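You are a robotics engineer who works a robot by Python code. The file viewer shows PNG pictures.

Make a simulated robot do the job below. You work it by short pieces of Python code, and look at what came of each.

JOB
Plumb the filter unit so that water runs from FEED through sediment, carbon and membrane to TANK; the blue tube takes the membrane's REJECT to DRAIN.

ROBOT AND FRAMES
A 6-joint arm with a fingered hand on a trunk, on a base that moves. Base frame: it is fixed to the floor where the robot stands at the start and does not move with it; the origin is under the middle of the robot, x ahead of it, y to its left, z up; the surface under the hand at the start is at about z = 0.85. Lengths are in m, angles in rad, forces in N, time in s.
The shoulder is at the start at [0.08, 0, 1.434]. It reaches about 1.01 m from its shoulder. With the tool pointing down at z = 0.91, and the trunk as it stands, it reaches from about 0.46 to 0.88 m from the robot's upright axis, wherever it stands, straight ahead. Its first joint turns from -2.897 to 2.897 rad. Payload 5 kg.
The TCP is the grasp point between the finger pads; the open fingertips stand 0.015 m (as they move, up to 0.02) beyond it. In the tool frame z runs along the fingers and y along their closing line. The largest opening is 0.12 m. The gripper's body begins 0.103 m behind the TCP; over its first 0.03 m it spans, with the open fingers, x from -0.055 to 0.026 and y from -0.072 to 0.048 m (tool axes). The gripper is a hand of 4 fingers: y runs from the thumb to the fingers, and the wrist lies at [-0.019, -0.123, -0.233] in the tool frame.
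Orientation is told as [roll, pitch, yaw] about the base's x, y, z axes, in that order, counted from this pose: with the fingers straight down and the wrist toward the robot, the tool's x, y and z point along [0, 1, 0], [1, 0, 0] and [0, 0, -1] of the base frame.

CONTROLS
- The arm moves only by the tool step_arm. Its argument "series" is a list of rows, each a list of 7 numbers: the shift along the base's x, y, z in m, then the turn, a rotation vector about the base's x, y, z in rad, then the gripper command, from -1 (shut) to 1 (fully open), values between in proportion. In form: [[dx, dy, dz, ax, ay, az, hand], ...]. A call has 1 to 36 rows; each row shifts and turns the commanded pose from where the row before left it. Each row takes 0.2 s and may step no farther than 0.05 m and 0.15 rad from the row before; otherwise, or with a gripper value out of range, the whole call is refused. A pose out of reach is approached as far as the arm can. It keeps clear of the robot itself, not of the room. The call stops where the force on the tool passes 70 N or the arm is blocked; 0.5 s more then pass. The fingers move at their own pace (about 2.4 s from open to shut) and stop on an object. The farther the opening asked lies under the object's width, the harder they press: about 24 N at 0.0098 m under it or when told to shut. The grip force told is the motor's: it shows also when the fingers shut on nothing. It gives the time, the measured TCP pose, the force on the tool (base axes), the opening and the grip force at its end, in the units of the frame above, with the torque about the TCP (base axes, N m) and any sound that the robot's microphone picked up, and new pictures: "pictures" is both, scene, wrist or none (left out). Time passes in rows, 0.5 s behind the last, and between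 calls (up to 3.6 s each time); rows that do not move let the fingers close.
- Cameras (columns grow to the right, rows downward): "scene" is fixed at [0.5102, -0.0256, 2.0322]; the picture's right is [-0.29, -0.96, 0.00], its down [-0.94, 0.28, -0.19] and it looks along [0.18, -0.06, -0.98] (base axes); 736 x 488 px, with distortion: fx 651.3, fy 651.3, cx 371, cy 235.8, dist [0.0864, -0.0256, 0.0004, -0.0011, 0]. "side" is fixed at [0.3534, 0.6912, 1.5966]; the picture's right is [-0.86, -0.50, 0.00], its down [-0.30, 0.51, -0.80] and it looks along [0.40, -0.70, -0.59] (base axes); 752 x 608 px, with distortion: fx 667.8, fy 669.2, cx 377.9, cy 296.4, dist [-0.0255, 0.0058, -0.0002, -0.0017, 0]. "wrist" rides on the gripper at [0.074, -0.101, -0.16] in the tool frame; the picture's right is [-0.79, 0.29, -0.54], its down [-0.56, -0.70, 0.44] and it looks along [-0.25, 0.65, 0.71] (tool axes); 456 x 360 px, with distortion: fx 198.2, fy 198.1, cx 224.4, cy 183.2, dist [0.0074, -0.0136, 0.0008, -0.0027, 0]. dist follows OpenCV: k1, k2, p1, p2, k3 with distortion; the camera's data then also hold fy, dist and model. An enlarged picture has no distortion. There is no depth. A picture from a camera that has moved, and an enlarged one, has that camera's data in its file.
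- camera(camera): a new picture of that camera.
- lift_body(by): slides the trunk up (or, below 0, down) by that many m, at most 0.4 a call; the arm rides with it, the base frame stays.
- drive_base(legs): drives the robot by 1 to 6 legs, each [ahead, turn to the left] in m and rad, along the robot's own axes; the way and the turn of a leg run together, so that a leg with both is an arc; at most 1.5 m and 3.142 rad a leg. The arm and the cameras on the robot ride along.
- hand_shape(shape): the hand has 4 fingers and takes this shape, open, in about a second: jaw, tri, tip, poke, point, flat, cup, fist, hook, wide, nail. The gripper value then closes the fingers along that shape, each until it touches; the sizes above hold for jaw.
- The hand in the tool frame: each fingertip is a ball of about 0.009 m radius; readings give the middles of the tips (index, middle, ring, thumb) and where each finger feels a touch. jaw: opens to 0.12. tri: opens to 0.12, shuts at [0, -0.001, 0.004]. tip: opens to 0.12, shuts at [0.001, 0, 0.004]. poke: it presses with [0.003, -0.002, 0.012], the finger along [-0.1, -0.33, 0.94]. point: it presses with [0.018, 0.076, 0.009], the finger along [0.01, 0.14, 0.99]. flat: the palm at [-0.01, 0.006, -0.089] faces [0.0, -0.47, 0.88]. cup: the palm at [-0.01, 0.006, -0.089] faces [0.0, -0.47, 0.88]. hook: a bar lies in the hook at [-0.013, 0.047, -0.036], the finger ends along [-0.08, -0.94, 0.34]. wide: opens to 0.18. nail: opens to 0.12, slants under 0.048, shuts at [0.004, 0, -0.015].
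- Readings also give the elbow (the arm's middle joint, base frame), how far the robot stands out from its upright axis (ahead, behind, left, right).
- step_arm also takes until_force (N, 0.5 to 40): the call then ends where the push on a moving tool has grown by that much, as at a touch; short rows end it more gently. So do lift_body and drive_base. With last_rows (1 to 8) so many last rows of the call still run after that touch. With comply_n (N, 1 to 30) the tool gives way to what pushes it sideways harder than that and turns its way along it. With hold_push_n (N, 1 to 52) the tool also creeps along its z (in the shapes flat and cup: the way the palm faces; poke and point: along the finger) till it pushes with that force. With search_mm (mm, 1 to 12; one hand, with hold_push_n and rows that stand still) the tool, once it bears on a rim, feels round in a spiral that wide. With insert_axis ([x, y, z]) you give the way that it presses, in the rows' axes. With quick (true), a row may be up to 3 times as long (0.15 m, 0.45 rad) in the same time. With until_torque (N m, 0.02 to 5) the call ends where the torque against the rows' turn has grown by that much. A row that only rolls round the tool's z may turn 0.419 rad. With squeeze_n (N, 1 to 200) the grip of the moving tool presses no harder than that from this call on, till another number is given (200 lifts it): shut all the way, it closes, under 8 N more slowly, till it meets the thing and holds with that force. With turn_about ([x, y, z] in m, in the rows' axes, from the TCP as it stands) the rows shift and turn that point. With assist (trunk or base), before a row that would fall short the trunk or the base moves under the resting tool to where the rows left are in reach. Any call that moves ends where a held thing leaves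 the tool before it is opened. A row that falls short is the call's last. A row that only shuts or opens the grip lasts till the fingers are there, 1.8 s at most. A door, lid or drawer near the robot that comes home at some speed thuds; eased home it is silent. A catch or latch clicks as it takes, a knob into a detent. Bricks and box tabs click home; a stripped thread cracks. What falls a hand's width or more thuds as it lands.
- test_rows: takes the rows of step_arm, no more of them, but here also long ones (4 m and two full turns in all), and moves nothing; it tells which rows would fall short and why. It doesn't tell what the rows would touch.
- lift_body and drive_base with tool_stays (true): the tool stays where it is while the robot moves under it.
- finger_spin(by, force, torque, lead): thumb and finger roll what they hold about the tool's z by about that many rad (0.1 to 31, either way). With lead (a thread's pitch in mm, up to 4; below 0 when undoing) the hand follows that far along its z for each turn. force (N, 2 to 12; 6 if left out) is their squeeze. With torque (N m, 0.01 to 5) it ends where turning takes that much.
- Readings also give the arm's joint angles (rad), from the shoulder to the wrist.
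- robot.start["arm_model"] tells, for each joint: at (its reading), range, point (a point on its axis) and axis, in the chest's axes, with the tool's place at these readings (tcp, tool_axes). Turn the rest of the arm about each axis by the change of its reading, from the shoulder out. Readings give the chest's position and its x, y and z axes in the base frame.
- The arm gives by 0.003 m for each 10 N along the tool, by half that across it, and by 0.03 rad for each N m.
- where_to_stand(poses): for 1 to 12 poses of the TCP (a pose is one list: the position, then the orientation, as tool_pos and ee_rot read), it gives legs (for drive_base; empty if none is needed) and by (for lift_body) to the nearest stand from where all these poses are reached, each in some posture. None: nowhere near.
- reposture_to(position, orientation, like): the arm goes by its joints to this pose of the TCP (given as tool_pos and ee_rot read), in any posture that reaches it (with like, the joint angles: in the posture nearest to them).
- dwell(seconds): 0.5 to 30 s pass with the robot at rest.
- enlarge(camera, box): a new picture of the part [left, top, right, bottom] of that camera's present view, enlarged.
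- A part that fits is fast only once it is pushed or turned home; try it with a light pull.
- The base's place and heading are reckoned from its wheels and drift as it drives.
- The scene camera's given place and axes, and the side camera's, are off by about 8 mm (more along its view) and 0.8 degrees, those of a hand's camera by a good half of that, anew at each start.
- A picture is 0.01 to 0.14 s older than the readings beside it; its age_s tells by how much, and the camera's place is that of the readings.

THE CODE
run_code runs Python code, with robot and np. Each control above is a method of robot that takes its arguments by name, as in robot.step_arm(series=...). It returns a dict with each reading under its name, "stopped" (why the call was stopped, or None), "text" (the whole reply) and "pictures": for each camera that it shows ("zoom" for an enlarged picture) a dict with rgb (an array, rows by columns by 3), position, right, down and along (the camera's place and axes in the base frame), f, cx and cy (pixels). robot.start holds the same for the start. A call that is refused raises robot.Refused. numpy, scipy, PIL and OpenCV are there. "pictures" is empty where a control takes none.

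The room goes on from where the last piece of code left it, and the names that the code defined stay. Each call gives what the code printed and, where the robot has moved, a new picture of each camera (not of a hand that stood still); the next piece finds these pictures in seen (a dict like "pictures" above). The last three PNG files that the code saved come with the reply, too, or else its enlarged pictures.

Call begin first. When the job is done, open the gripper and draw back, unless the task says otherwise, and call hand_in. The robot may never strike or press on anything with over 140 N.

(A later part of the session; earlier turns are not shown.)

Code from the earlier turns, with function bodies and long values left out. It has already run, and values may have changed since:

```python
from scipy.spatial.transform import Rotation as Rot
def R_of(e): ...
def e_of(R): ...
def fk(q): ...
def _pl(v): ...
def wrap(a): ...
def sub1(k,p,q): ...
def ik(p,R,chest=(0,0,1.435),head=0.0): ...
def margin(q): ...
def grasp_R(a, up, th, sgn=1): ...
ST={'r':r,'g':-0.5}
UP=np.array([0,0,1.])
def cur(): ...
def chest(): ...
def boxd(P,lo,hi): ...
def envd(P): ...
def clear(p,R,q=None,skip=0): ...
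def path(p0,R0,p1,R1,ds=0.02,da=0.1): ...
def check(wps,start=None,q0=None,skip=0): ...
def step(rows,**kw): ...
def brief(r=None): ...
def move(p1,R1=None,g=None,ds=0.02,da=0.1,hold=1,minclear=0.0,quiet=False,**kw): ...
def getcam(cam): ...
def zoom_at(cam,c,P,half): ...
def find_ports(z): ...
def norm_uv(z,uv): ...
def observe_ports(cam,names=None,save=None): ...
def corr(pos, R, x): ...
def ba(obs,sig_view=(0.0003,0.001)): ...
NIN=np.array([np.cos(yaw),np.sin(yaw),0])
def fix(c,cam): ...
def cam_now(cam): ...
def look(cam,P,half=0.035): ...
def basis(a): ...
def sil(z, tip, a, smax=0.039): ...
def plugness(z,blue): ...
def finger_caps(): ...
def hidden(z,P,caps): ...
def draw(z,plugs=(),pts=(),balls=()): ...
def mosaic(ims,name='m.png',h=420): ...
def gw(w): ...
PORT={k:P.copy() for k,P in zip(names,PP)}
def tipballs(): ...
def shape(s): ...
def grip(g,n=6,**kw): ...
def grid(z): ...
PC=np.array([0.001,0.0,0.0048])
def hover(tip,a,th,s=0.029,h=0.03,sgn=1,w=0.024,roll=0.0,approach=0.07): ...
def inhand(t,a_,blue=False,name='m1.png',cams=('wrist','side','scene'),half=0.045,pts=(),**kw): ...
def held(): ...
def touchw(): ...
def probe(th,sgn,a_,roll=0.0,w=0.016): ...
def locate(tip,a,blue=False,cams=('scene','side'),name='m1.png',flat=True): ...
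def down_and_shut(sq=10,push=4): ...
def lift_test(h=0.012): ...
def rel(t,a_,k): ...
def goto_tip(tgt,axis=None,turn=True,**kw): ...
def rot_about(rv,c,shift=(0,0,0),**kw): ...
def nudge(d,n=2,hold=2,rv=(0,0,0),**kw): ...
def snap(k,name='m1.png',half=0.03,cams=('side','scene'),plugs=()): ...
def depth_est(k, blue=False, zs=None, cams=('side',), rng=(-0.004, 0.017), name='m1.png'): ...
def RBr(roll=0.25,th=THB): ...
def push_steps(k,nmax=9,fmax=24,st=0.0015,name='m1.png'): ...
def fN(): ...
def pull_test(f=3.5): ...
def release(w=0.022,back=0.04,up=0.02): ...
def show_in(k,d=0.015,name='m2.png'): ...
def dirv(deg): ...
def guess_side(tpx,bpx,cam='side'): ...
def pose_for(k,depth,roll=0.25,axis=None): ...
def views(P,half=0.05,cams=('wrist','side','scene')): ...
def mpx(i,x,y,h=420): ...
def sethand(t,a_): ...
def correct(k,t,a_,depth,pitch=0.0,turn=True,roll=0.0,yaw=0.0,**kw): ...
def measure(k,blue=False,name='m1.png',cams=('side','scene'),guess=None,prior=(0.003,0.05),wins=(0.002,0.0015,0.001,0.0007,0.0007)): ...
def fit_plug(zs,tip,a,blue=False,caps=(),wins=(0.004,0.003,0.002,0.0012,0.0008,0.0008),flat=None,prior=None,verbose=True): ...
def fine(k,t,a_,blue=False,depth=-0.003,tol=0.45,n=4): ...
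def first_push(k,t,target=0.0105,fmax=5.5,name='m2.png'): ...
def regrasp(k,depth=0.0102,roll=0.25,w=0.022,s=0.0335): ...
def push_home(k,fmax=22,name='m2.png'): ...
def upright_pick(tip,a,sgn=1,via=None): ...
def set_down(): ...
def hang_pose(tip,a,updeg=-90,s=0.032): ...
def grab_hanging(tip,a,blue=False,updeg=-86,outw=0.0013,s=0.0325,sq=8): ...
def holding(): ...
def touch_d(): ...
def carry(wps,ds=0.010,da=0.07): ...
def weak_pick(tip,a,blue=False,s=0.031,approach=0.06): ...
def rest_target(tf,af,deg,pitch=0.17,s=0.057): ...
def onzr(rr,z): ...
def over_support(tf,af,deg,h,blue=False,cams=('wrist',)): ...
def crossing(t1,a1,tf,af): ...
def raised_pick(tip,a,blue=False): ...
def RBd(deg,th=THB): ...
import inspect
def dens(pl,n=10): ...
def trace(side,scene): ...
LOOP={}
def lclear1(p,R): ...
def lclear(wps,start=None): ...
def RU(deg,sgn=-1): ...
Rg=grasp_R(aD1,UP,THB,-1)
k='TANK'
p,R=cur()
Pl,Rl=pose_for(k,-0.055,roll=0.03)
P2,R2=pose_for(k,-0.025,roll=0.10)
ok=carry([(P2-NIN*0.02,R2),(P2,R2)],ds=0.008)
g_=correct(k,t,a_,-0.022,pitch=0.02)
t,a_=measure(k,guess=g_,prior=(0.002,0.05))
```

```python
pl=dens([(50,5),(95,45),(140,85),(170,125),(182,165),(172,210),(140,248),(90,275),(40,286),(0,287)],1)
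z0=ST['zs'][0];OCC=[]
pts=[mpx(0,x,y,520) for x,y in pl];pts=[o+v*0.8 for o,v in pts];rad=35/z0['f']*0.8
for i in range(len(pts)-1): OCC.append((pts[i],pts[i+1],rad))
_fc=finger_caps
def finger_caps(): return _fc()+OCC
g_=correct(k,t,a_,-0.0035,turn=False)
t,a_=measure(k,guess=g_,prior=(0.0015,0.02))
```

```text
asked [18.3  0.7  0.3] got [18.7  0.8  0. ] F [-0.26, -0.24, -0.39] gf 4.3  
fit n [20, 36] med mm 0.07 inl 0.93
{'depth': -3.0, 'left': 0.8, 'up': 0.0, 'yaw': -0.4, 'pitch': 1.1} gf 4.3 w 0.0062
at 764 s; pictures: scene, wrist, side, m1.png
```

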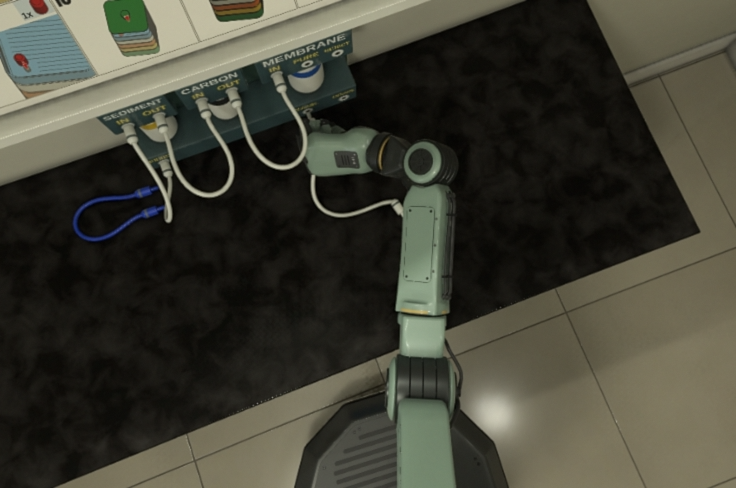

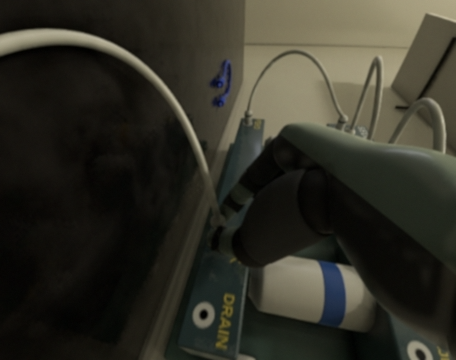

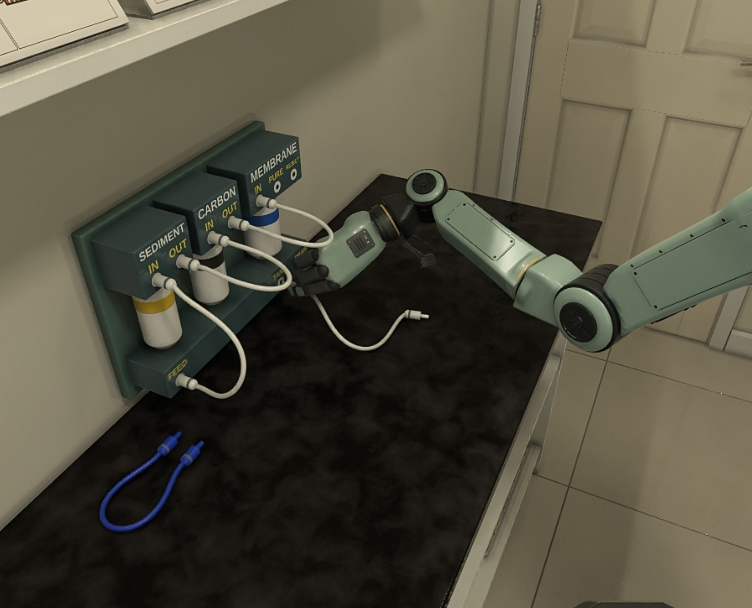

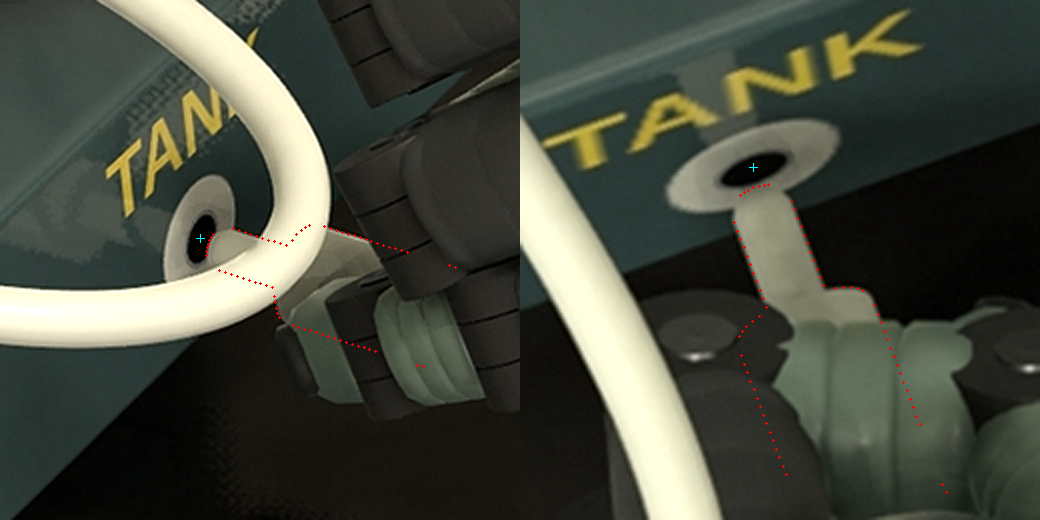

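```python
ok,t,a_=fine(k,t,a_);print(ok)
if ok: est=first_push(k,t,fmax=4.5);print(est,holding())
```

```text
asked [ 0.  -0.8 -0. ] got [-0.1 -0.1 -0.1] F [0.13, -0.28, -0.11] gf 4.5  
fit n [22, 32] med mm 0.06 inl 0.93
{'depth': -3.3, 'left': 0.8, 'up': -0.1, 'yaw': 0.0, 'pitch': 1.0} gf 4.5 w 0.0062
asked [ 0.3 -0.8  0.1] got [ 0.2 -2.3  2.2] F [-0.14, 0.12, -0.3] gf 4.8  
fit n [20, 37] med mm 0.04 inl 0.96
{'depth': -2.6, 'left': -0.8, 'up': 0.9, 'yaw': 0.0, 'pitch': 1.3} gf 4.8 w 0.0062
asked [-0.4  0.8 -0.9] got [-0.6 -0.4 -3.1] F [-0.16, 0.11, -0.23] gf 4.6  
fit n [20, 32] med mm 0.07 inl 0.92
{'depth': -3.2, 'left': -0.5, 'up': -0.3, 'yaw': 0.0, 'pitch': 1.3} gf 4.6 w 0.0062
asked [0.2 0.5 0.3] got [0.7 0.7 1.5] F [-0.14, 0.1, 0.41] gf 4.8  
fit n [21, 35] med mm 0.06 inl 0.93
{'depth': -2.9, 'left': 0.3, 'up': -0.4, 'yaw': 0.0, 'pitch': 1.3} gf 4.8 w 0.0062
True
asked [2. 0. 0.] got [ 3.1  2.2 -1.2] F [-0.21, -0.04, -0.06] gf 4.7  
    est depth -1.0 [[0.002, 0.0071, 0.0066], None, None, [0.0025, -0.0067, 0.0043]] 
asked [2. 0. 0.] got [ 0.7 -1.1  1.6] F [0.4, 0.01, 0.08] gf 4.5  
    est depth 1.1 [[0.0021, 0.0061, 0.0057], None, None, [0.0023, -0.0064, 0.0054]] 
asked [2. 0. 0.] got [ 3.1  0.9 -2.3] F [-0.26, -0.07, 0.03] gf 4.5  
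    est depth 2.9 [[0.0022, 0.0075, 0.0059], None, None, [0.0016, -0.0075, 0.0049]] 
asked [2. 0. 0.] got [ 1.  -0.1 -0.6] F [-2.2, -0.49, 0.07] gf 10.0  
    est depth 3.8 [[0.0021, 0.0073, 0.0053], None, None, [0.0021, -0.0083, 0.0046]] 
asked [2. 0. 0.] got [ 0.4 -0.3  1.2] F [-3.75, -0.24, -0.07] gf 10.2  
    est depth 5.0 [[0.0027, 0.0074, 0.0065], None, None, [0.0, -0.007, 0.0047]] 
asked [2. 0. 0.] got [ 3.1 -0.5  0.3] F [-2.93, -0.6, -0.21] gf 10.1  
    est depth 7.4 [[0.0025, 0.0078, 0.0066], None, None, [0.0011, -0.007, 0.0051]] 
asked [2. 0. 0.] got [ 1.6 -0.   0.9] F [-5.03, -1.07, -0.04] gf 10.4  
    est depth 8.2 [[0.0018, 0.0064, 0.0062], None, None, [0.0014, -0.0069, 0.0041]] 
0.008248709317987293 True
at 775 s; pictures: scene, wrist, side, m1.png, m2.png
```

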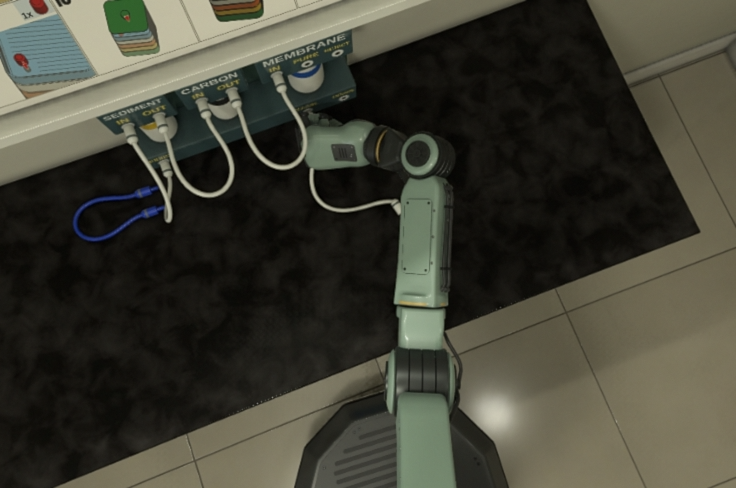

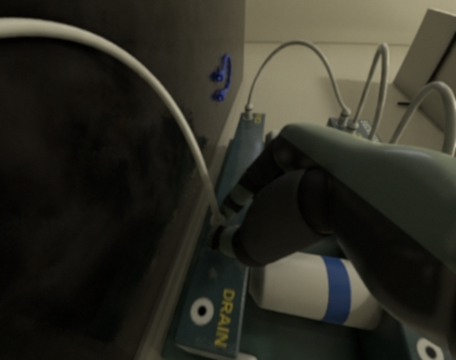

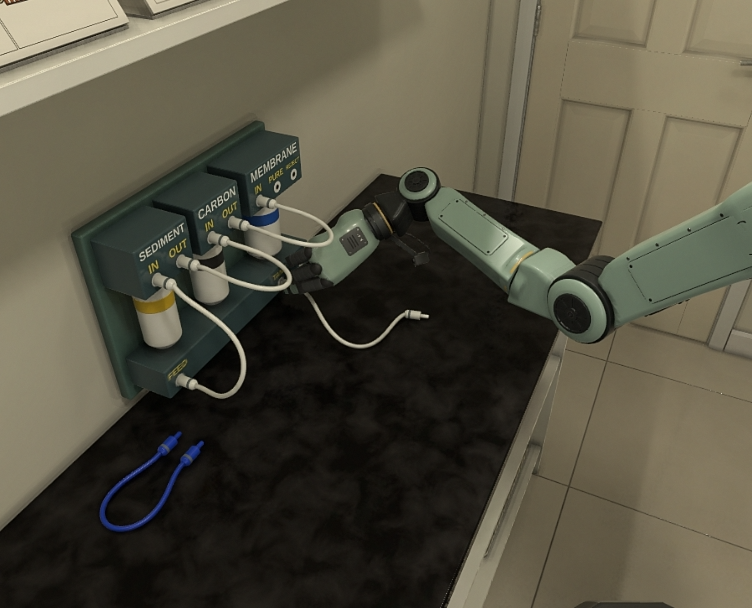

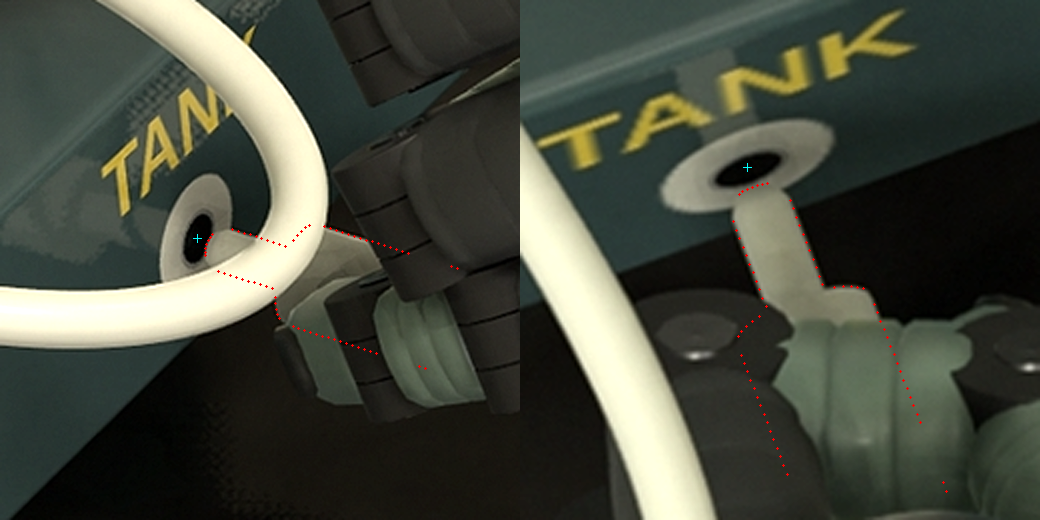

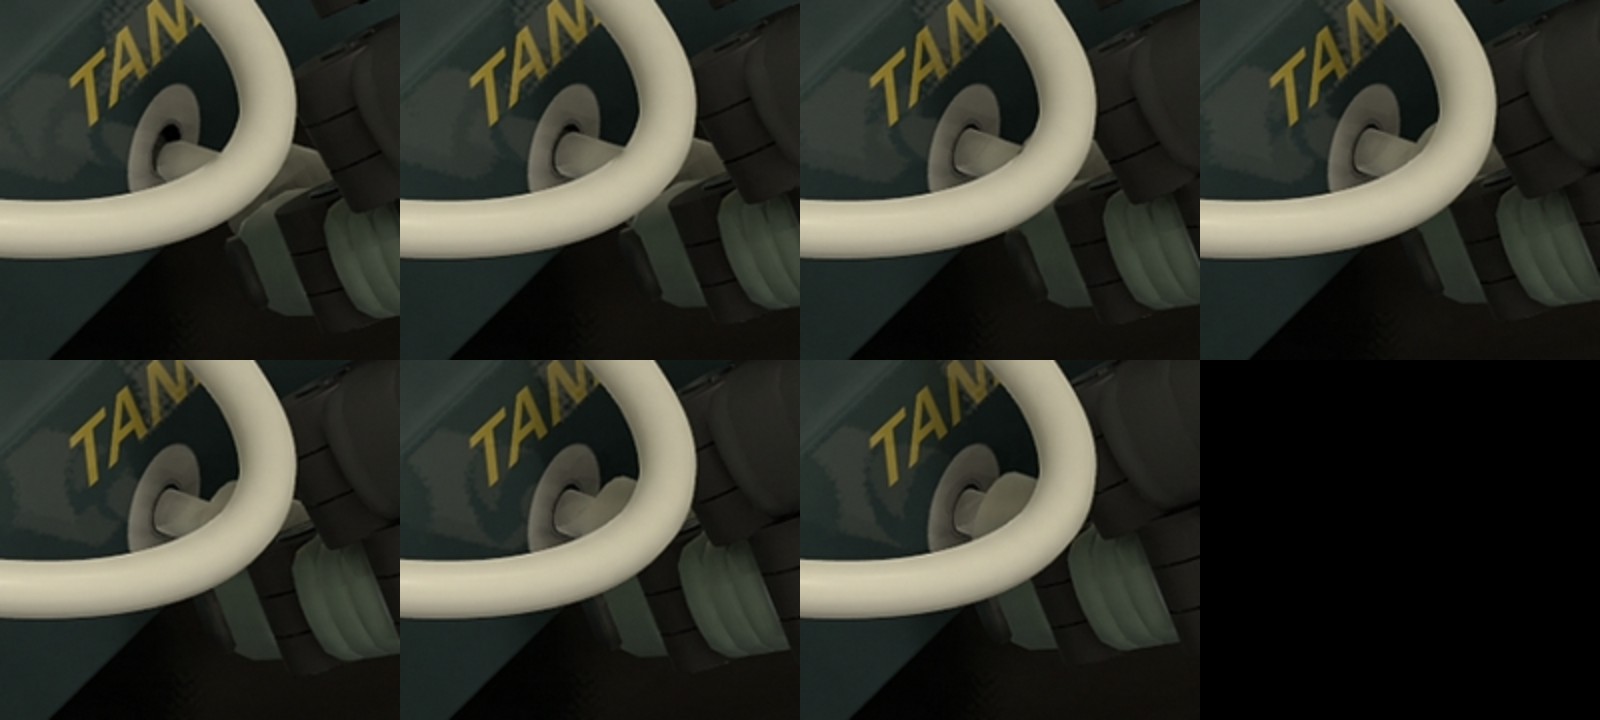

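```python
nudge(NIN*0.001);r=regrasp(k,depth=0.0097,roll=0.15);print(holding() and touch_d())
```

```text
asked [1. 0. 0.] got [ 0.4 -0.6  1.9] F [-6.29, -0.88, -0.15] gf 9.8  
asked [-3.2  0.  -0. ] got [-1.   0.8 -3.1] F [-1.3, -1.1, 0.4] gf 4.4  
err mm [0.  0.3 0.4] deg [-0.24  0.1  -0.2 ] | t 779.3 pos [0.9476, -0.0395, 0.9276] rot [-0.888, -0.146, 1.648] F [0.6, 0.32, 0.12] T [-0.04, -0.02, 0.03] w 0.0212 gf 0.0 stop None {}
t 781.5 pos [0.9477, -0.0398, 0.9274] rot [-0.888, -0.146, 1.648] F [0.12, -0.23, 0.28] T [0.02, -0.04, -0.02] w 0.0089 gf 24.1 stop None {'touch': [[0.0018, 0.0072, 0.005], None, None, [-0.0002, -0.008, 0.0028]]}
2.9
at 782 s; pictures: scene, wrist, side, m1.png
```

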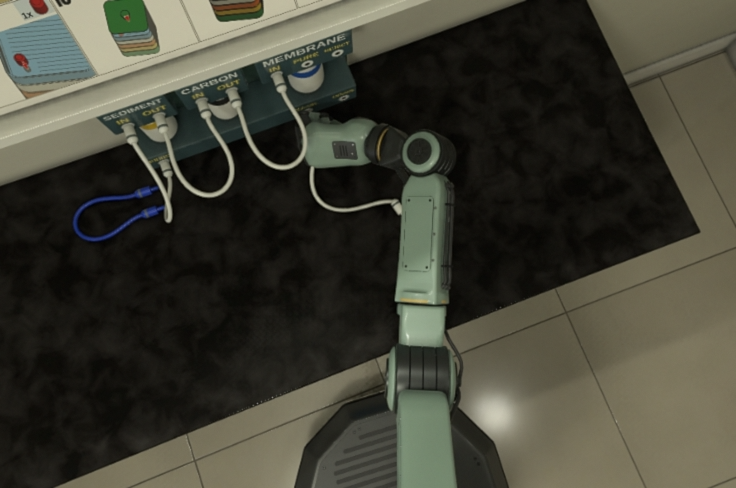

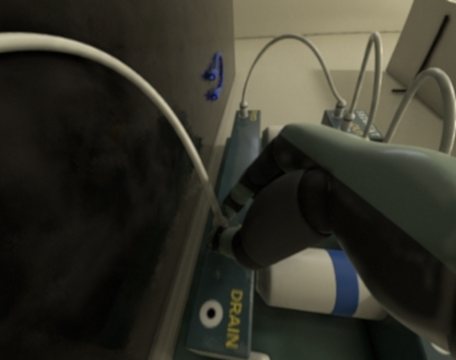

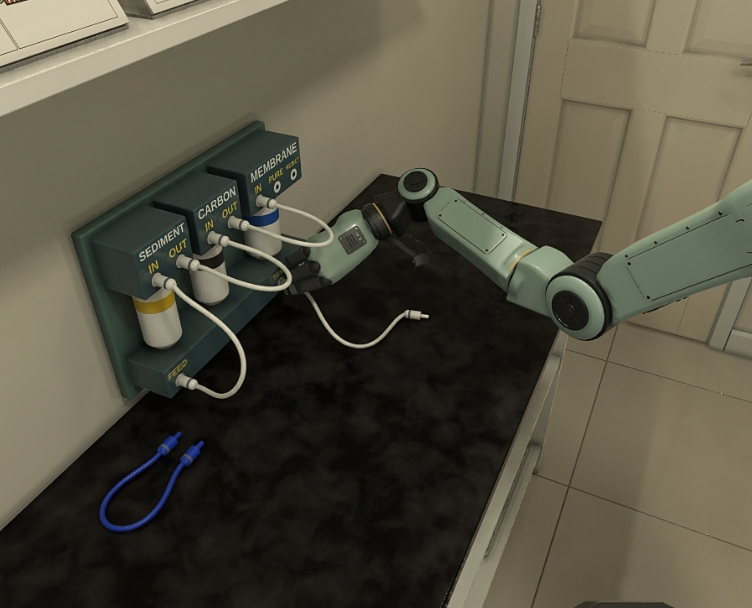

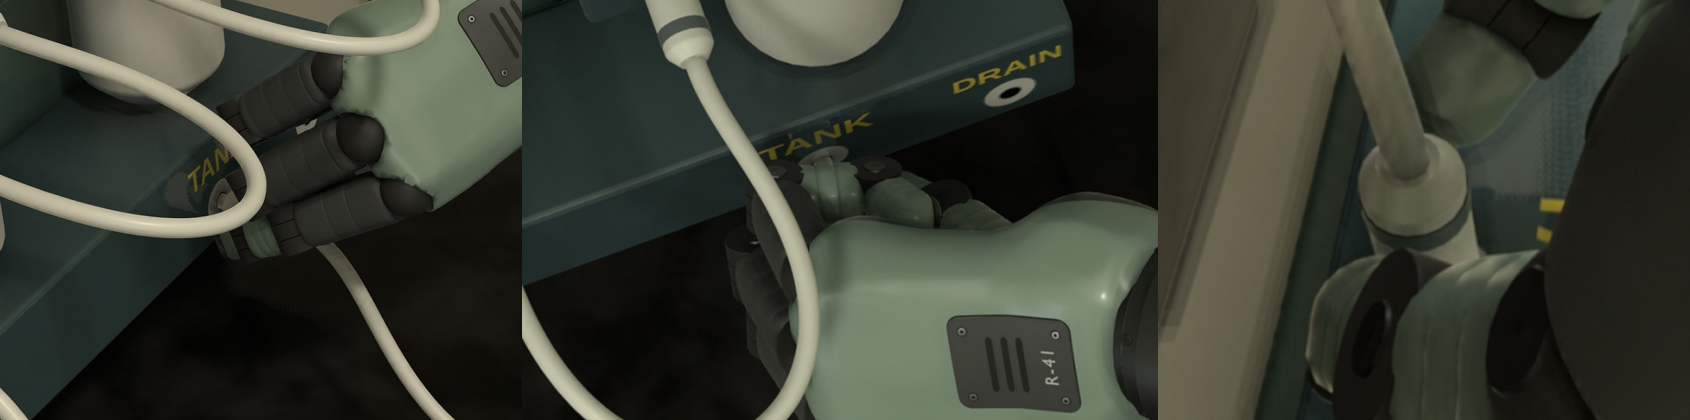

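```python
h=push_home(k);print(h)
```

```text
asked [4. 0. 0.] got [ 2.   0.4 -1. ] F [-6.73, -0.84, 0.56] gf 24.1  
    [[0.0018, 0.0072, 0.005], None, None, [-0.0003, -0.0083, 0.0031]] 0.0089 
asked [4. 0. 0.] got [ 0.3 -0.1  1.3] F [-11.79, -1.29, 1.13] gf 24.4  
    [[0.0023, 0.0074, 0.0045], None, None, [0.0011, -0.0078, 0.0033]] 0.0092 
asked [ 1.5 -0.   0. ] got [0.7 0.1 0.8] F [-13.48, -2.06, 0.69] gf 24.1  
    [[0.0022, 0.0062, 0.0054], None, None, [0.0014, -0.0085, 0.0031]] 0.0093 
asked [ 1.5 -0.   0. ] got [3.3 0.1 0.1] F [-10.25, -1.86, 0.21] gf 24.1  
    [[0.0024, 0.0063, 0.0041], None, None, [0.0005, -0.0081, 0.0034]] 0.0092 snap
snap
at 786 s; pictures: scene, wrist, side, m2.png
```

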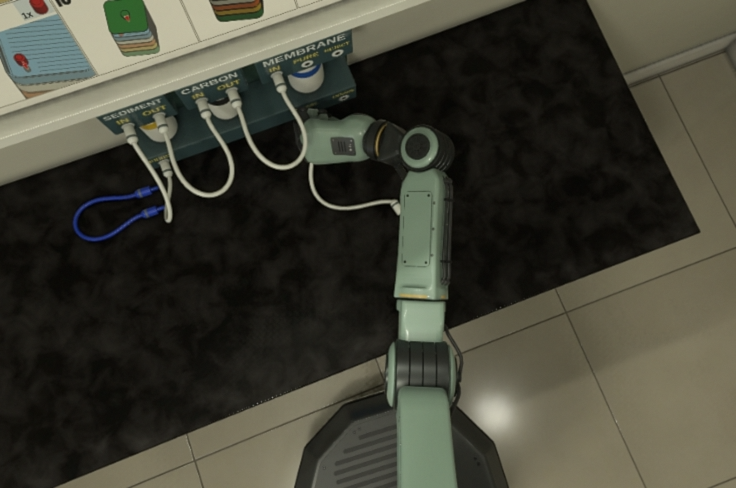

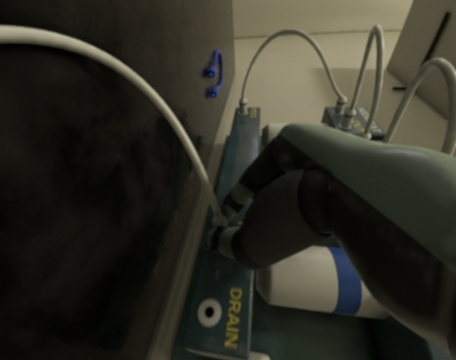

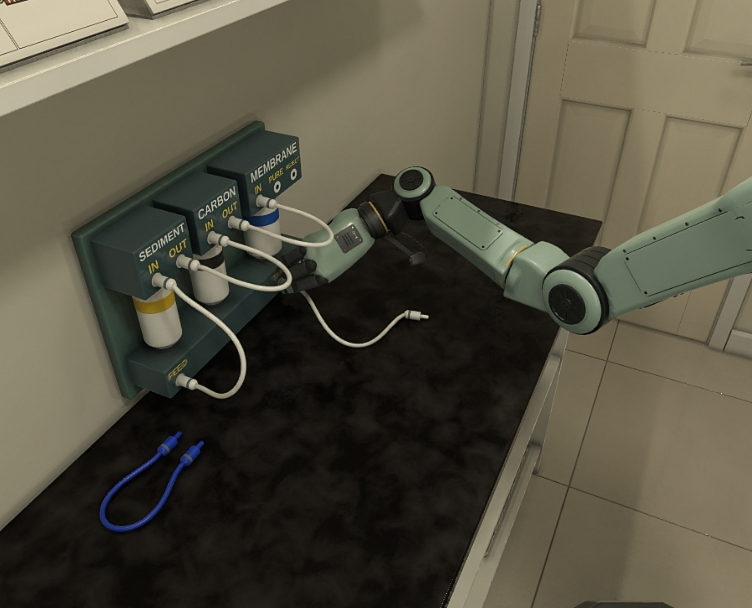

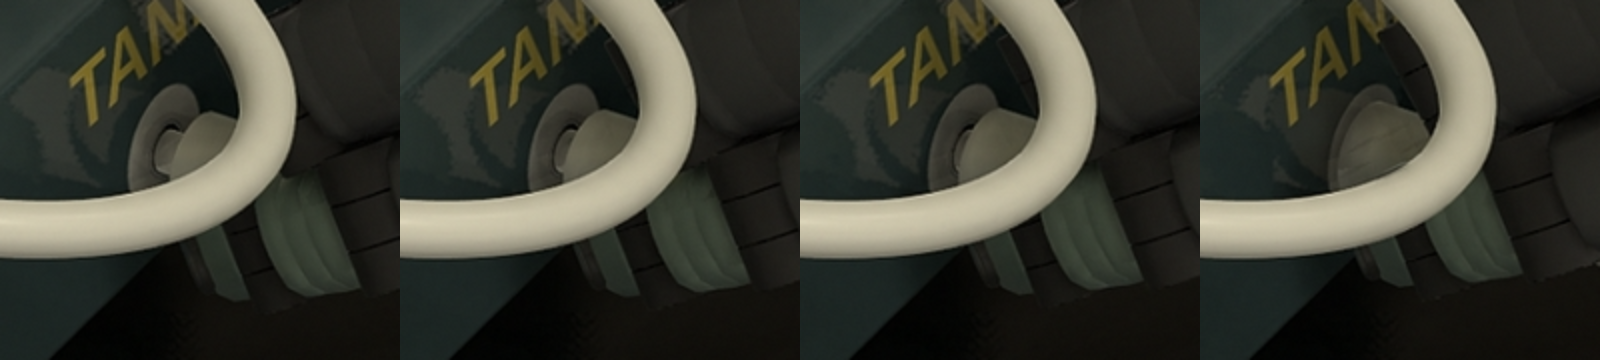

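```python
pull_test(); release(w=0.021,back=0.025,up=0.02)
p,R=cur();wps=[(p+np.array([-0.03,-0.06,0.01]),R),(np.array([0.85,-0.27,1.0]),R)];print(check(wps),lclear(wps))
for w in wps: move(*w,quiet=True)
show_in(k)
t0,a0=guess_side((429,317),(406,314));tD2,aD2=locate(t0,a0)
```

```text
asked [-4. -0. -0.] got [-0.9  1.  -0.8] F [-2.85, -0.53, 0.15] gf 23.9  
asked [-3.8 -0.  -0. ] got [-0.6 -0.7  0.5] F [4.26, -1.08, 0.1] gf 24.1  
pull 4.2 None
asked [ 2.3 -0.   0. ] got [ 0.2 -0.1 -0.1] F [0.52, -0.49, 0.3] gf 24.1  
t 792.5 pos [0.934, -0.0424, 0.9632] rot [-0.889, -0.147, 1.647] F [0.16, 0.67, -0.18] T [-0.01, -0.02, 0.02] w 0.0216 gf 0.1 stop None {}
{'ok': True, 'margin': 0.27, 'clear': (0.0364, 'h0/unit'), 'q': array([ 0.74,  0.73,  0.  ,  1.11,  1.18, -1.74, -2.35])} (0.0176, 'h12/B')
fit n [75, 77] med mm 0.09 inl 1.0
plug [ 0.7454 -0.1569  0.8559] [-0.9541 -0.2994  0.0005] dir -162.6
at 796 s; pictures: scene, wrist, side, m2.png, m1.png
```

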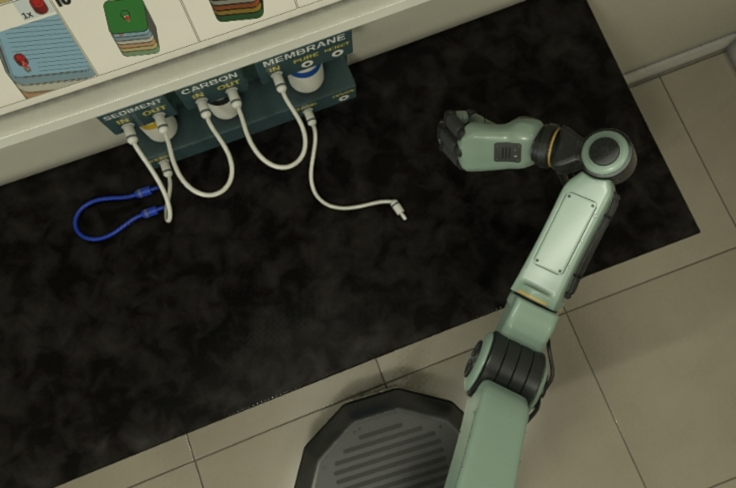

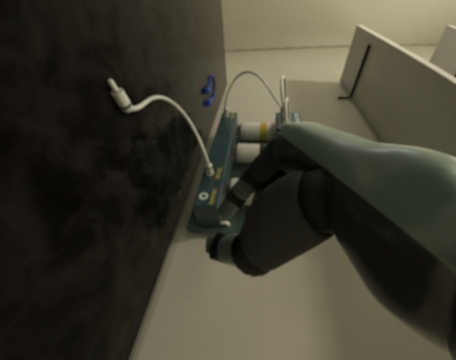

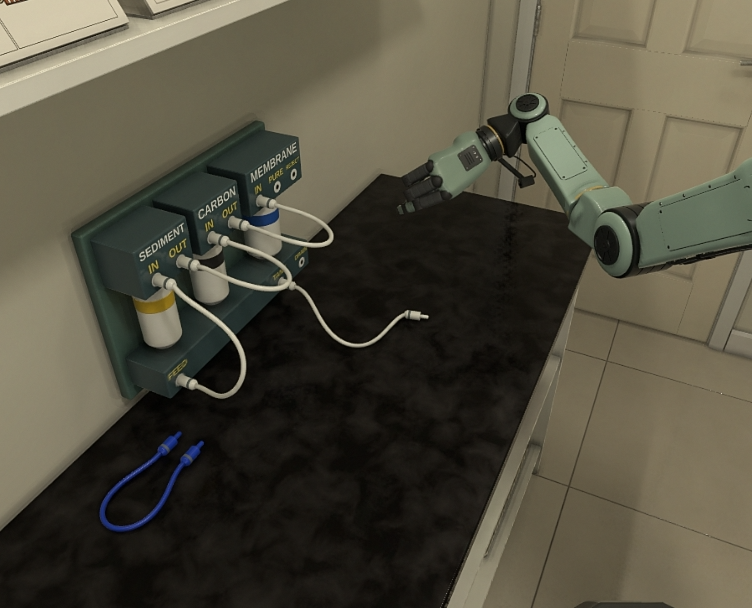

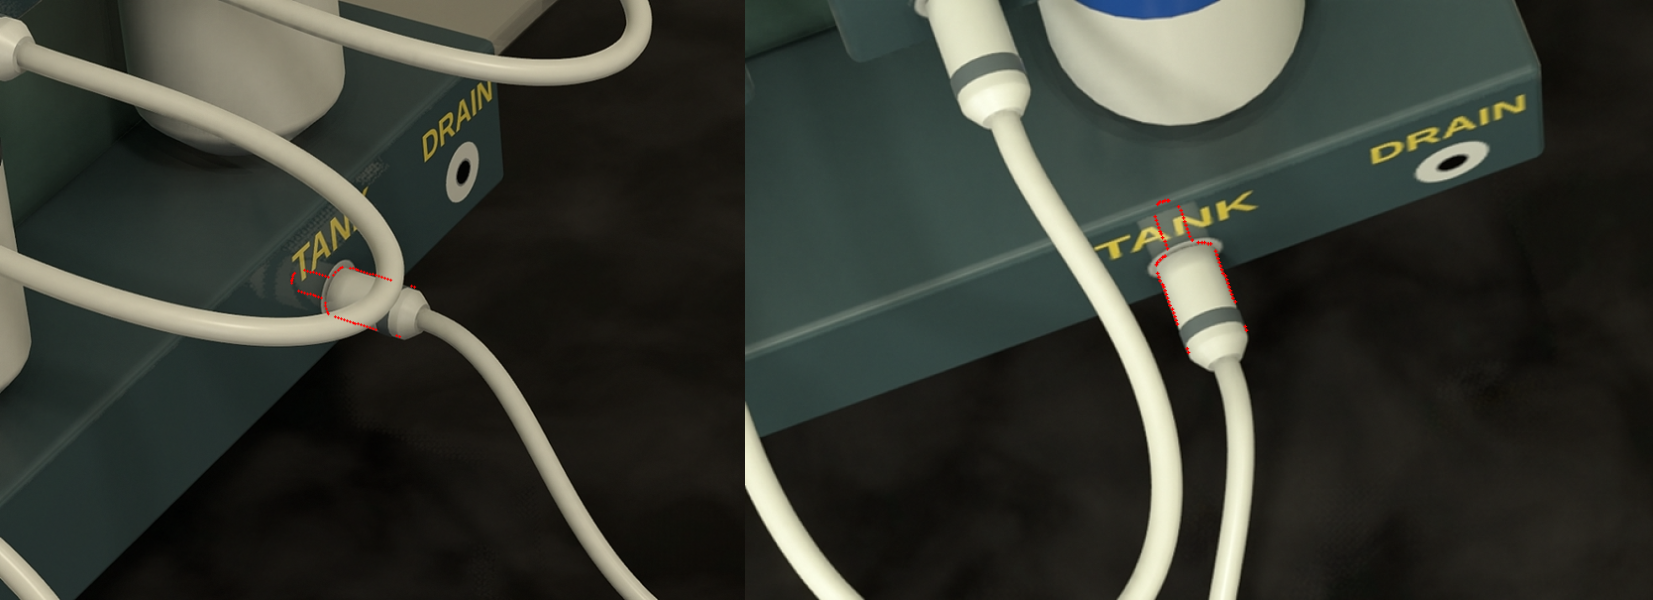

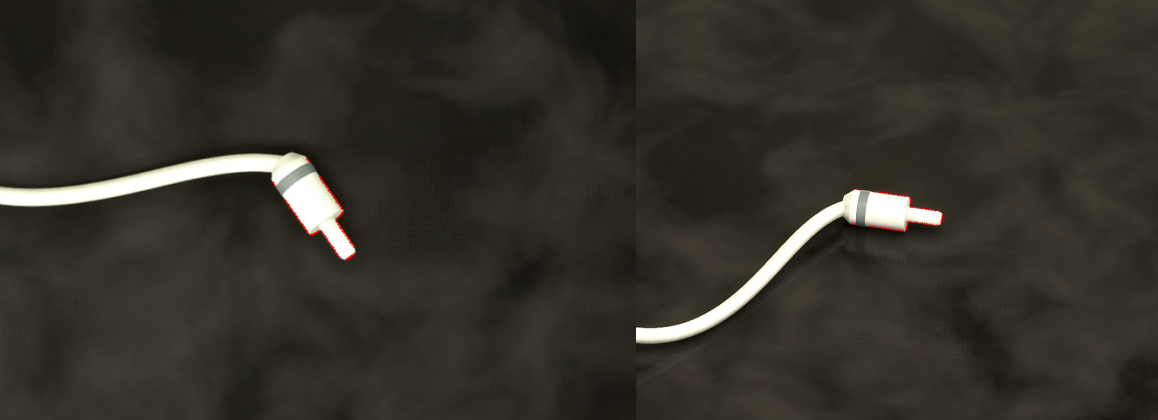

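```python
LOOP['D']=np.array([PORT['TANK']-NIN*0.0,PORT['TANK']-NIN*0.04,PORT['TANK']-NIN*0.07-UP*0.012,PORT['TANK']-NIN*0.12-UP*0.045])
hd=np.degrees(np.arctan2(aD2[1],aD2[0]));R1=RU(hd);p1=tD2-aD2*0.029-R1@PC
p,R=cur()
via=[((0.78,-0.22,0.94),RU(-30)),((0.76,-0.17,0.92),RU(-100))]
wps=via+[(p1+UP*0.04,R1),(p1+UP*0.011,R1)]
E=np.array([0.868,-0.14,0.88]);S=p1+UP*0.02
turn=[(S+(E-S)*f+np.array([0,-0.02,0])*np.sin(np.pi*f),RU(hd+(18-hd)*f)) for f in np.linspace(0,1,7)[1:]]
q=None;st=None
for w in wps+turn:
    ck=check([w],start=st,q0=q);print(np.round(w[0],3),ck,lclear([w],start=st));q=ck['q'];st=(np.array(w[0],float),w[1])
Rg=RBd(18);print(check([((0.85,-0.16,0.93),Rg),((0.868,-0.13,0.864),Rg)],start=st,q0=q,skip=2),lclear1(np.array([0.868,-0.13,0.864]),Rg))
```

```text
[ 0.78 -0.22  0.94] {'ok': True, 'margin': 0.09, 'clear': (0.0765, 'h0/counter'), 'q': array([ 0.58,  0.68,  0.  ,  1.29,  0.69, -1.92, -1.36])} (0.1532, 'h2/D')
[ 0.76 -0.17  0.92] {'ok': True, 'margin': 0.12, 'clear': (0.0565, 'h0/counter'), 'q': array([ 0.39,  0.28,  0.  ,  1.91,  0.13, -1.56, -0.17])} (0.1365, 'h2/D')
[ 0.772 -0.149  0.901] {'ok': True, 'margin': 0.24, 'clear': (0.0372, 'h0/counter'), 'q': array([ 0.08,  0.37,  0.  ,  1.71, -0.61, -1.77,  0.97])} (0.0172, 'h16/B')
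[ 0.772 -0.149  0.872] {'ok': True, 'margin': 0.27, 'clear': (0.0082, 'h0/counter'), 'q': array([ 0.08,  0.34,  0.  ,  1.66, -0.6 , -1.71,  1.02])} (0.0265, 'h16/B')
[ 0.788 -0.157  0.881] {'ok': True, 'margin': 0.34, 'clear': (0.0097, 'h0/counter'), 'q': array([ 0.19,  0.29,  0.  ,  1.77, -0.32, -1.49,  0.48])} (0.039, 'h16/B')
[ 0.804 -0.163  0.88 ] {'ok': True, 'margin': 0.54, 'clear': (0.017, 'h0/counter'), 'q': array([ 0.33,  0.32,  0.  ,  1.72,  0.07, -1.4 , -0.1 ])} (0.0709, 'h16/B')
[ 0.82  -0.164  0.88 ] {'ok': True, 'margin': 0.53, 'clear': (0.0169, 'h0/counter'), 'q': array([ 0.43,  0.44,  0.  ,  1.53,  0.42, -1.47, -0.67])} (0.0888, 'h4/D')
[ 0.836 -0.16   0.88 ] {'ok': True, 'margin': 0.39, 'clear': (0.0167, 'h0/counter'), 'q': array([ 0.46,  0.63,  0.  ,  1.21,  0.62, -1.62, -1.18])} (0.0687, 'h2/D')
[ 0.852 -0.151  0.88 ] {'ok': True, 'margin': 0.3, 'clear': (0.0166, 'h0/counter'), 'q': array([ 0.42,  0.9 ,  0.  ,  0.7 ,  0.64, -1.71, -1.72])} (0.0519, 'h2/D')
[ 0.868 -0.14   0.88 ] {'ok': False, 'why': 'reach', 'p': array([ 0.86  , -0.1457,  0.8801])} (0.0403, 'h8/D')
Traceback (most recent call last):
  File "code127", line 11, in <module>
    ck=check([w],start=st,q0=q);print(np.round(w[0],3),ck,lclear([w],start=st));q=ck['q'];st=(np.array(w[0],float),w[1])
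                                                                                  ~~^^^^^
KeyError: 'q'
at 796 s; pictures: none, as the robot has not moved
```

```python
def RUr(deg,roll=0.0,th=0.0): return grasp_R(dirv(deg),Rot.from_rotvec(dirv(deg)*roll).apply(UP),th,-1)
for E,hh,ro in (((0.85,-0.14,0.88),12,0),((0.855,-0.14,0.88),12,-0.1),((0.865,-0.14,0.88),15,-0.12)):
    E=np.array(E);turn=[(S+(E-S)*f+np.array([0,-0.02,0])*np.sin(np.pi*f),RUr(hd+(hh-hd)*f,ro*f)) for f in np.linspace(0,1,7)[1:]]
    print(check(wps+turn+[(E+UP*0.045,turn[-1][1])]))
for P_,R_ in wps[:-1]: move(P_,R_,g=gw(0.023),quiet=True,da=0.12)
move(p1+UP*0.011,R1,hold=2)
zs=views(tD2-aD2*0.02,0.04,('wrist','side','scene'));mosaic([draw(z,[(tD2,aD2)],balls=tipballs()) for z in zs],'m1.png')
```

```text
{'ok': False, 'why': 'reach', 'p': array([ 0.8478, -0.1419,  0.88  ])}
{'ok': False, 'why': 'reach', 'p': array([ 0.855, -0.14 ,  0.88 ])}
{'ok': False, 'why': 'reach', 'p': array([ 0.8624, -0.1419,  0.88  ])}
err mm [ 0.1  0.8 -0.1] deg [-0.11  0.15 -0.24] | t 804.3 pos [0.7722, -0.1477, 0.8716] rot [-0.003, -0.001, -1.271] F [0.17, 0.35, -0.57] T [-0.01, 0.0, 0.01] w 0.0222 gf 0.0 stop None {}
at 804 s; pictures: scene, wrist, side, m1.png
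```

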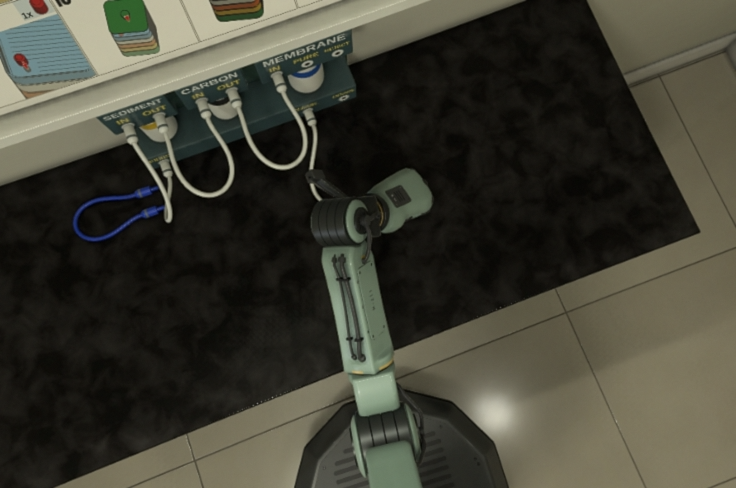

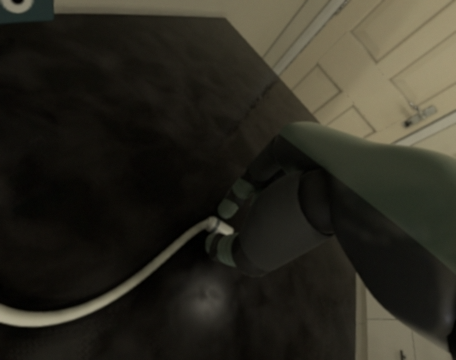

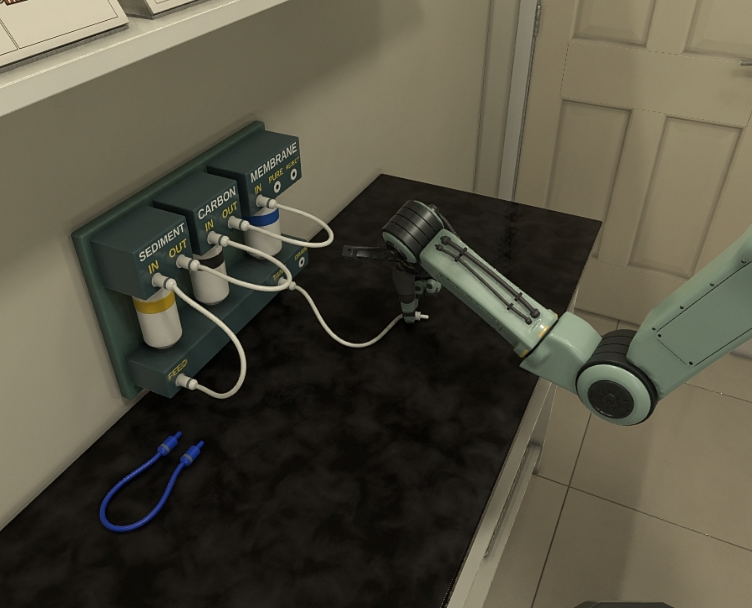

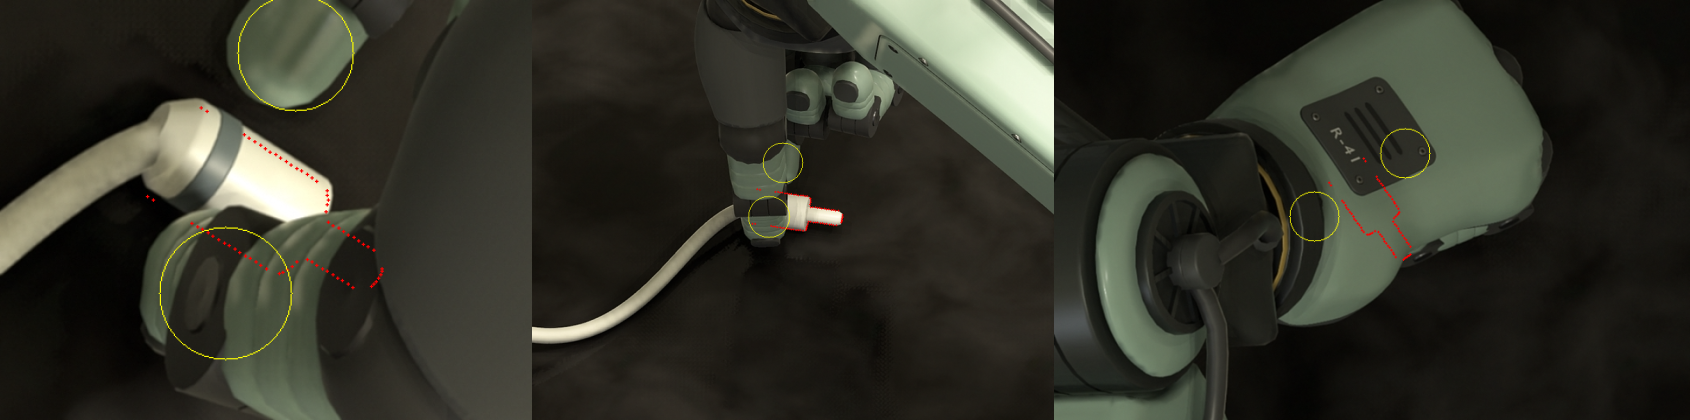

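```python
for thd in (8,12,16):
    th=np.radians(thd);R1=RUr(hd,0,th);p1=tD2-aD2*0.029-R1@PC;S=p1+UP*0.02
    E=np.array([0.868,-0.14,0.88]);hh=15
    turn=[(S+(E-S)*f+np.array([0,-0.02,0])*np.sin(np.pi*f),RUr(hd+(hh-hd)*f,0,th)) for f in np.linspace(0,1,7)[1:]]
    w=[(p1+UP*0.011,R1)]+turn+[(E-UP*0.015,turn[-1][1]),(E+UP*0.045,turn[-1][1])]
    print(thd,check(w),lclear(w))
```

```text
8 {'ok': False, 'why': 'reach', 'p': array([ 0.868, -0.14 ,  0.88 ])} (0.0333, 'h17/B')
12 {'ok': False, 'why': 'reach', 'p': array([ 0.868, -0.14 ,  0.865])} (0.0169, 'h17/B')
16 {'ok': True, 'margin': 0.15, 'clear': (0.0017, 'h0/counter'), 'q': array([ 0.41,  0.93,  0.  ,  0.76,  0.69, -1.86, -2.19])} (0.0005, 'h17/B')
at 804 s; pictures: none, as the robot has not moved
```

```python
R1=RU(hd);p1=tD2-aD2*0.029-R1@PC;S=p1+UP*0.02
def mkturn(E,hh,th): return [(S+(np.array(E)-S)*f+np.array([0,-0.02,0])*np.sin(np.pi*f),RUr(hd+(hh-hd)*f,0,th*f*f)) for f in np.linspace(0,1,7)[1:]]
for E,hh,thd in (((0.85,-0.13,0.88),10,6),((0.85,-0.13,0.88),10,10),((0.84,-0.13,0.88),12,6),((0.855,-0.13,0.88),12,10),((0.83,-0.13,0.88),10,0)):
    turn=mkturn(E,hh,np.radians(thd));E=np.array(E)
    w=[(p1+UP*0.011,R1)]+turn+[(E-UP*0.015,turn[-1][1]),(E+UP*0.045,turn[-1][1])]
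    print(E,hh,thd,check(w),lclear(w))
```

```text
[ 0.85 -0.13  0.88] 10 6 {'ok': True, 'margin': 0.1, 'clear': (0.0015, 'h0/counter'), 'q': array([ 0.38,  0.94,  0.  ,  0.74,  0.63, -1.91, -2.01])} (0.0316, 'h2/D')
[ 0.85 -0.13  0.88] 10 10 {'ok': True, 'margin': 0.1, 'clear': (0.0016, 'h0/counter'), 'q': array([ 0.39,  0.88,  0.  ,  0.86,  0.67, -1.91, -2.01])} (0.0323, 'h2/D')
[ 0.84 -0.13  0.88] 12 6 {'ok': True, 'margin': 0.06, 'clear': (0.0015, 'h0/counter'), 'q': array([ 0.38,  0.92,  0.  ,  0.8 ,  0.63, -1.95, -2.02])} (0.0354, 'h8/D')
[ 0.855 -0.13   0.88 ] 12 10 {'ok': True, 'margin': 0.11, 'clear': (0.0016, 'h0/counter'), 'q': array([ 0.38,  0.92,  0.  ,  0.79,  0.66, -1.9 , -2.06])} (0.0314, 'h2/D')
[ 0.83 -0.13  0.88] 10 0 {'ok': True, 'margin': 0.04, 'clear': (0.0015, 'h0/counter'), 'q': array([ 0.37,  0.95,  0.  ,  0.72,  0.59, -1.97, -1.96])} (0.0355, 'h8/D')
at 804 s; pictures: none, as the robot has not moved
```

```python
down_and_shut(sq=10,push=4);lift_test(0.016);print(holding())
if holding():
    turn=mkturn((0.855,-0.13,0.88),12,np.radians(10));print(carry(turn,ds=0.008,da=0.08))
```

```text
down: pinch [ 0.7726 -0.1488  0.8601] [[0.7824, -0.1688, 0.8485], None, None, None] True
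t 809.5 pos [0.7721, -0.1476, 0.8658] rot [-0.001, -0.004, -1.268] F [0.41, -0.63, 4.03] T [-0.08, -0.08, 0.01] w 0.0078 gf 9.5 stop None {'touch': [[0.0021, 0.0088, 0.0092], None, None, [0.0, -0.0075, 0.0059]]}
pinch [ 0.7731 -0.1473  0.861 ] [[0.7767, -0.1554, 0.8566], None, None, [0.7699, -0.1405, 0.8599]]
t 812.0 pos [0.7735, -0.1481, 0.8799] rot [-0.005, -0.001, -1.27] F [0.12, -0.23, -0.22] T [0.03, -0.01, -0.02] w 0.0078 gf 10.3 stop None {'touch': [[0.0021, 0.0067, 0.0069], None, None, [0.0011, -0.0063, 0.0062]]}
pinch [ 0.7744 -0.1478  0.8751] [[0.7775, -0.1539, 0.873], None, None, [0.7727, -0.1418, 0.8737]]
True
{'ok': True, 'margin': 0.23, 'clear': (0.0165, 'h0/counter'), 'q': array([ 0.39,  0.94,  0.  ,  0.61,  0.63, -1.77, -2.16])}
t 823.1 pos [0.8543, -0.129, 0.8797] rot [-0.172, -0.004, 1.775] F [0.04, -0.27, -0.75] T [-0.04, 0.0, -0.01] w 0.0078 gf 9.6 stop None {'touch': [[0.0016, 0.007, 0.007], None, None, [0.0002, -0.0069, 0.0064]]}
True
at 823 s; pictures: scene, wrist, side
```

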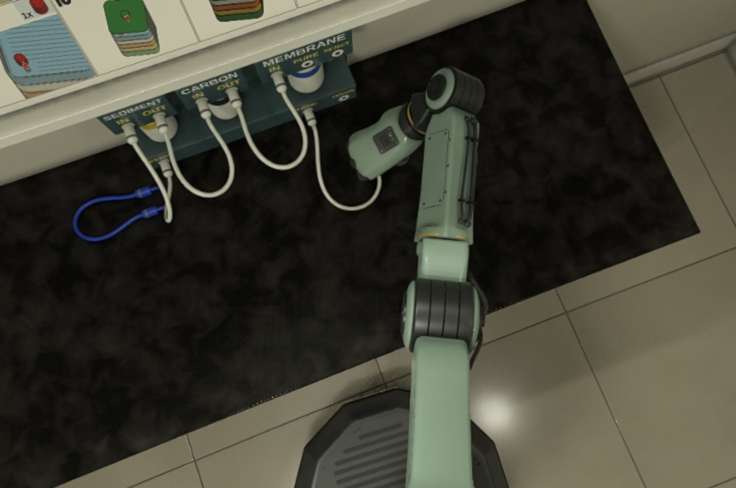

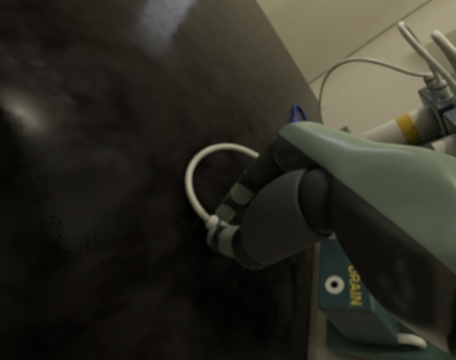

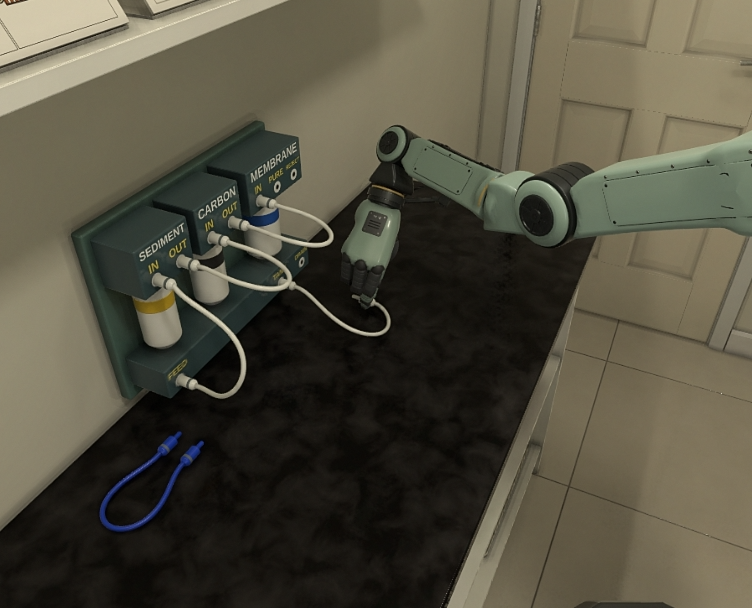

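```python
def set_down2(up=0.035):
    p,R=cur();move((p[0],p[1],0.873),ds=0.008,quiet=True)
    r=step([[0,0,-0.0015,0,0,0,-1]]*9,until_force=2);brief();grip(gw(0.025),n=5);p,R=cur();move(p+UP*up,ds=0.008,quiet=True);return p,R
p,R=set_down2();G=p+R@PC
wps=[((0.84,-0.21,0.95),RBd(8))];print(check(wps),lclear(wps));move(*wps[0],quiet=True)
zs=views(G,0.06,('scene','side'));mosaic([draw(z) for z in zs],'m1.png')
```

```text
t 825.5 pos [0.8543, -0.1304, 0.867] rot [-0.174, -0.003, 1.773] F [0.4, 0.4, -0.1] T [-0.01, -0.01, 0.02] w 0.0078 gf 9.7 stop stopped in row 6: the force on the tool changed by as much as was asked; the commanded pose now lies on the row's line, as far along as the tool got {'touch': [[0.0014, 0.0056, 0.0072], None, None, [0.0009, -0.0068, 0.0068]], 'stopped in row 6': "the force on the tool changed by as much as was asked; the commanded pose now lies on the row's line, as far along as the tool got"}
{'ok': True, 'margin': 0.15, 'clear': (0.0447, 'h0/counter'), 'q': array([ 0.66,  0.56,  0.  ,  1.3 ,  1.09, -1.68, -2.46])} (0.0596, 'h2/D')
at 831 s; pictures: scene, wrist, side, m1.png
```

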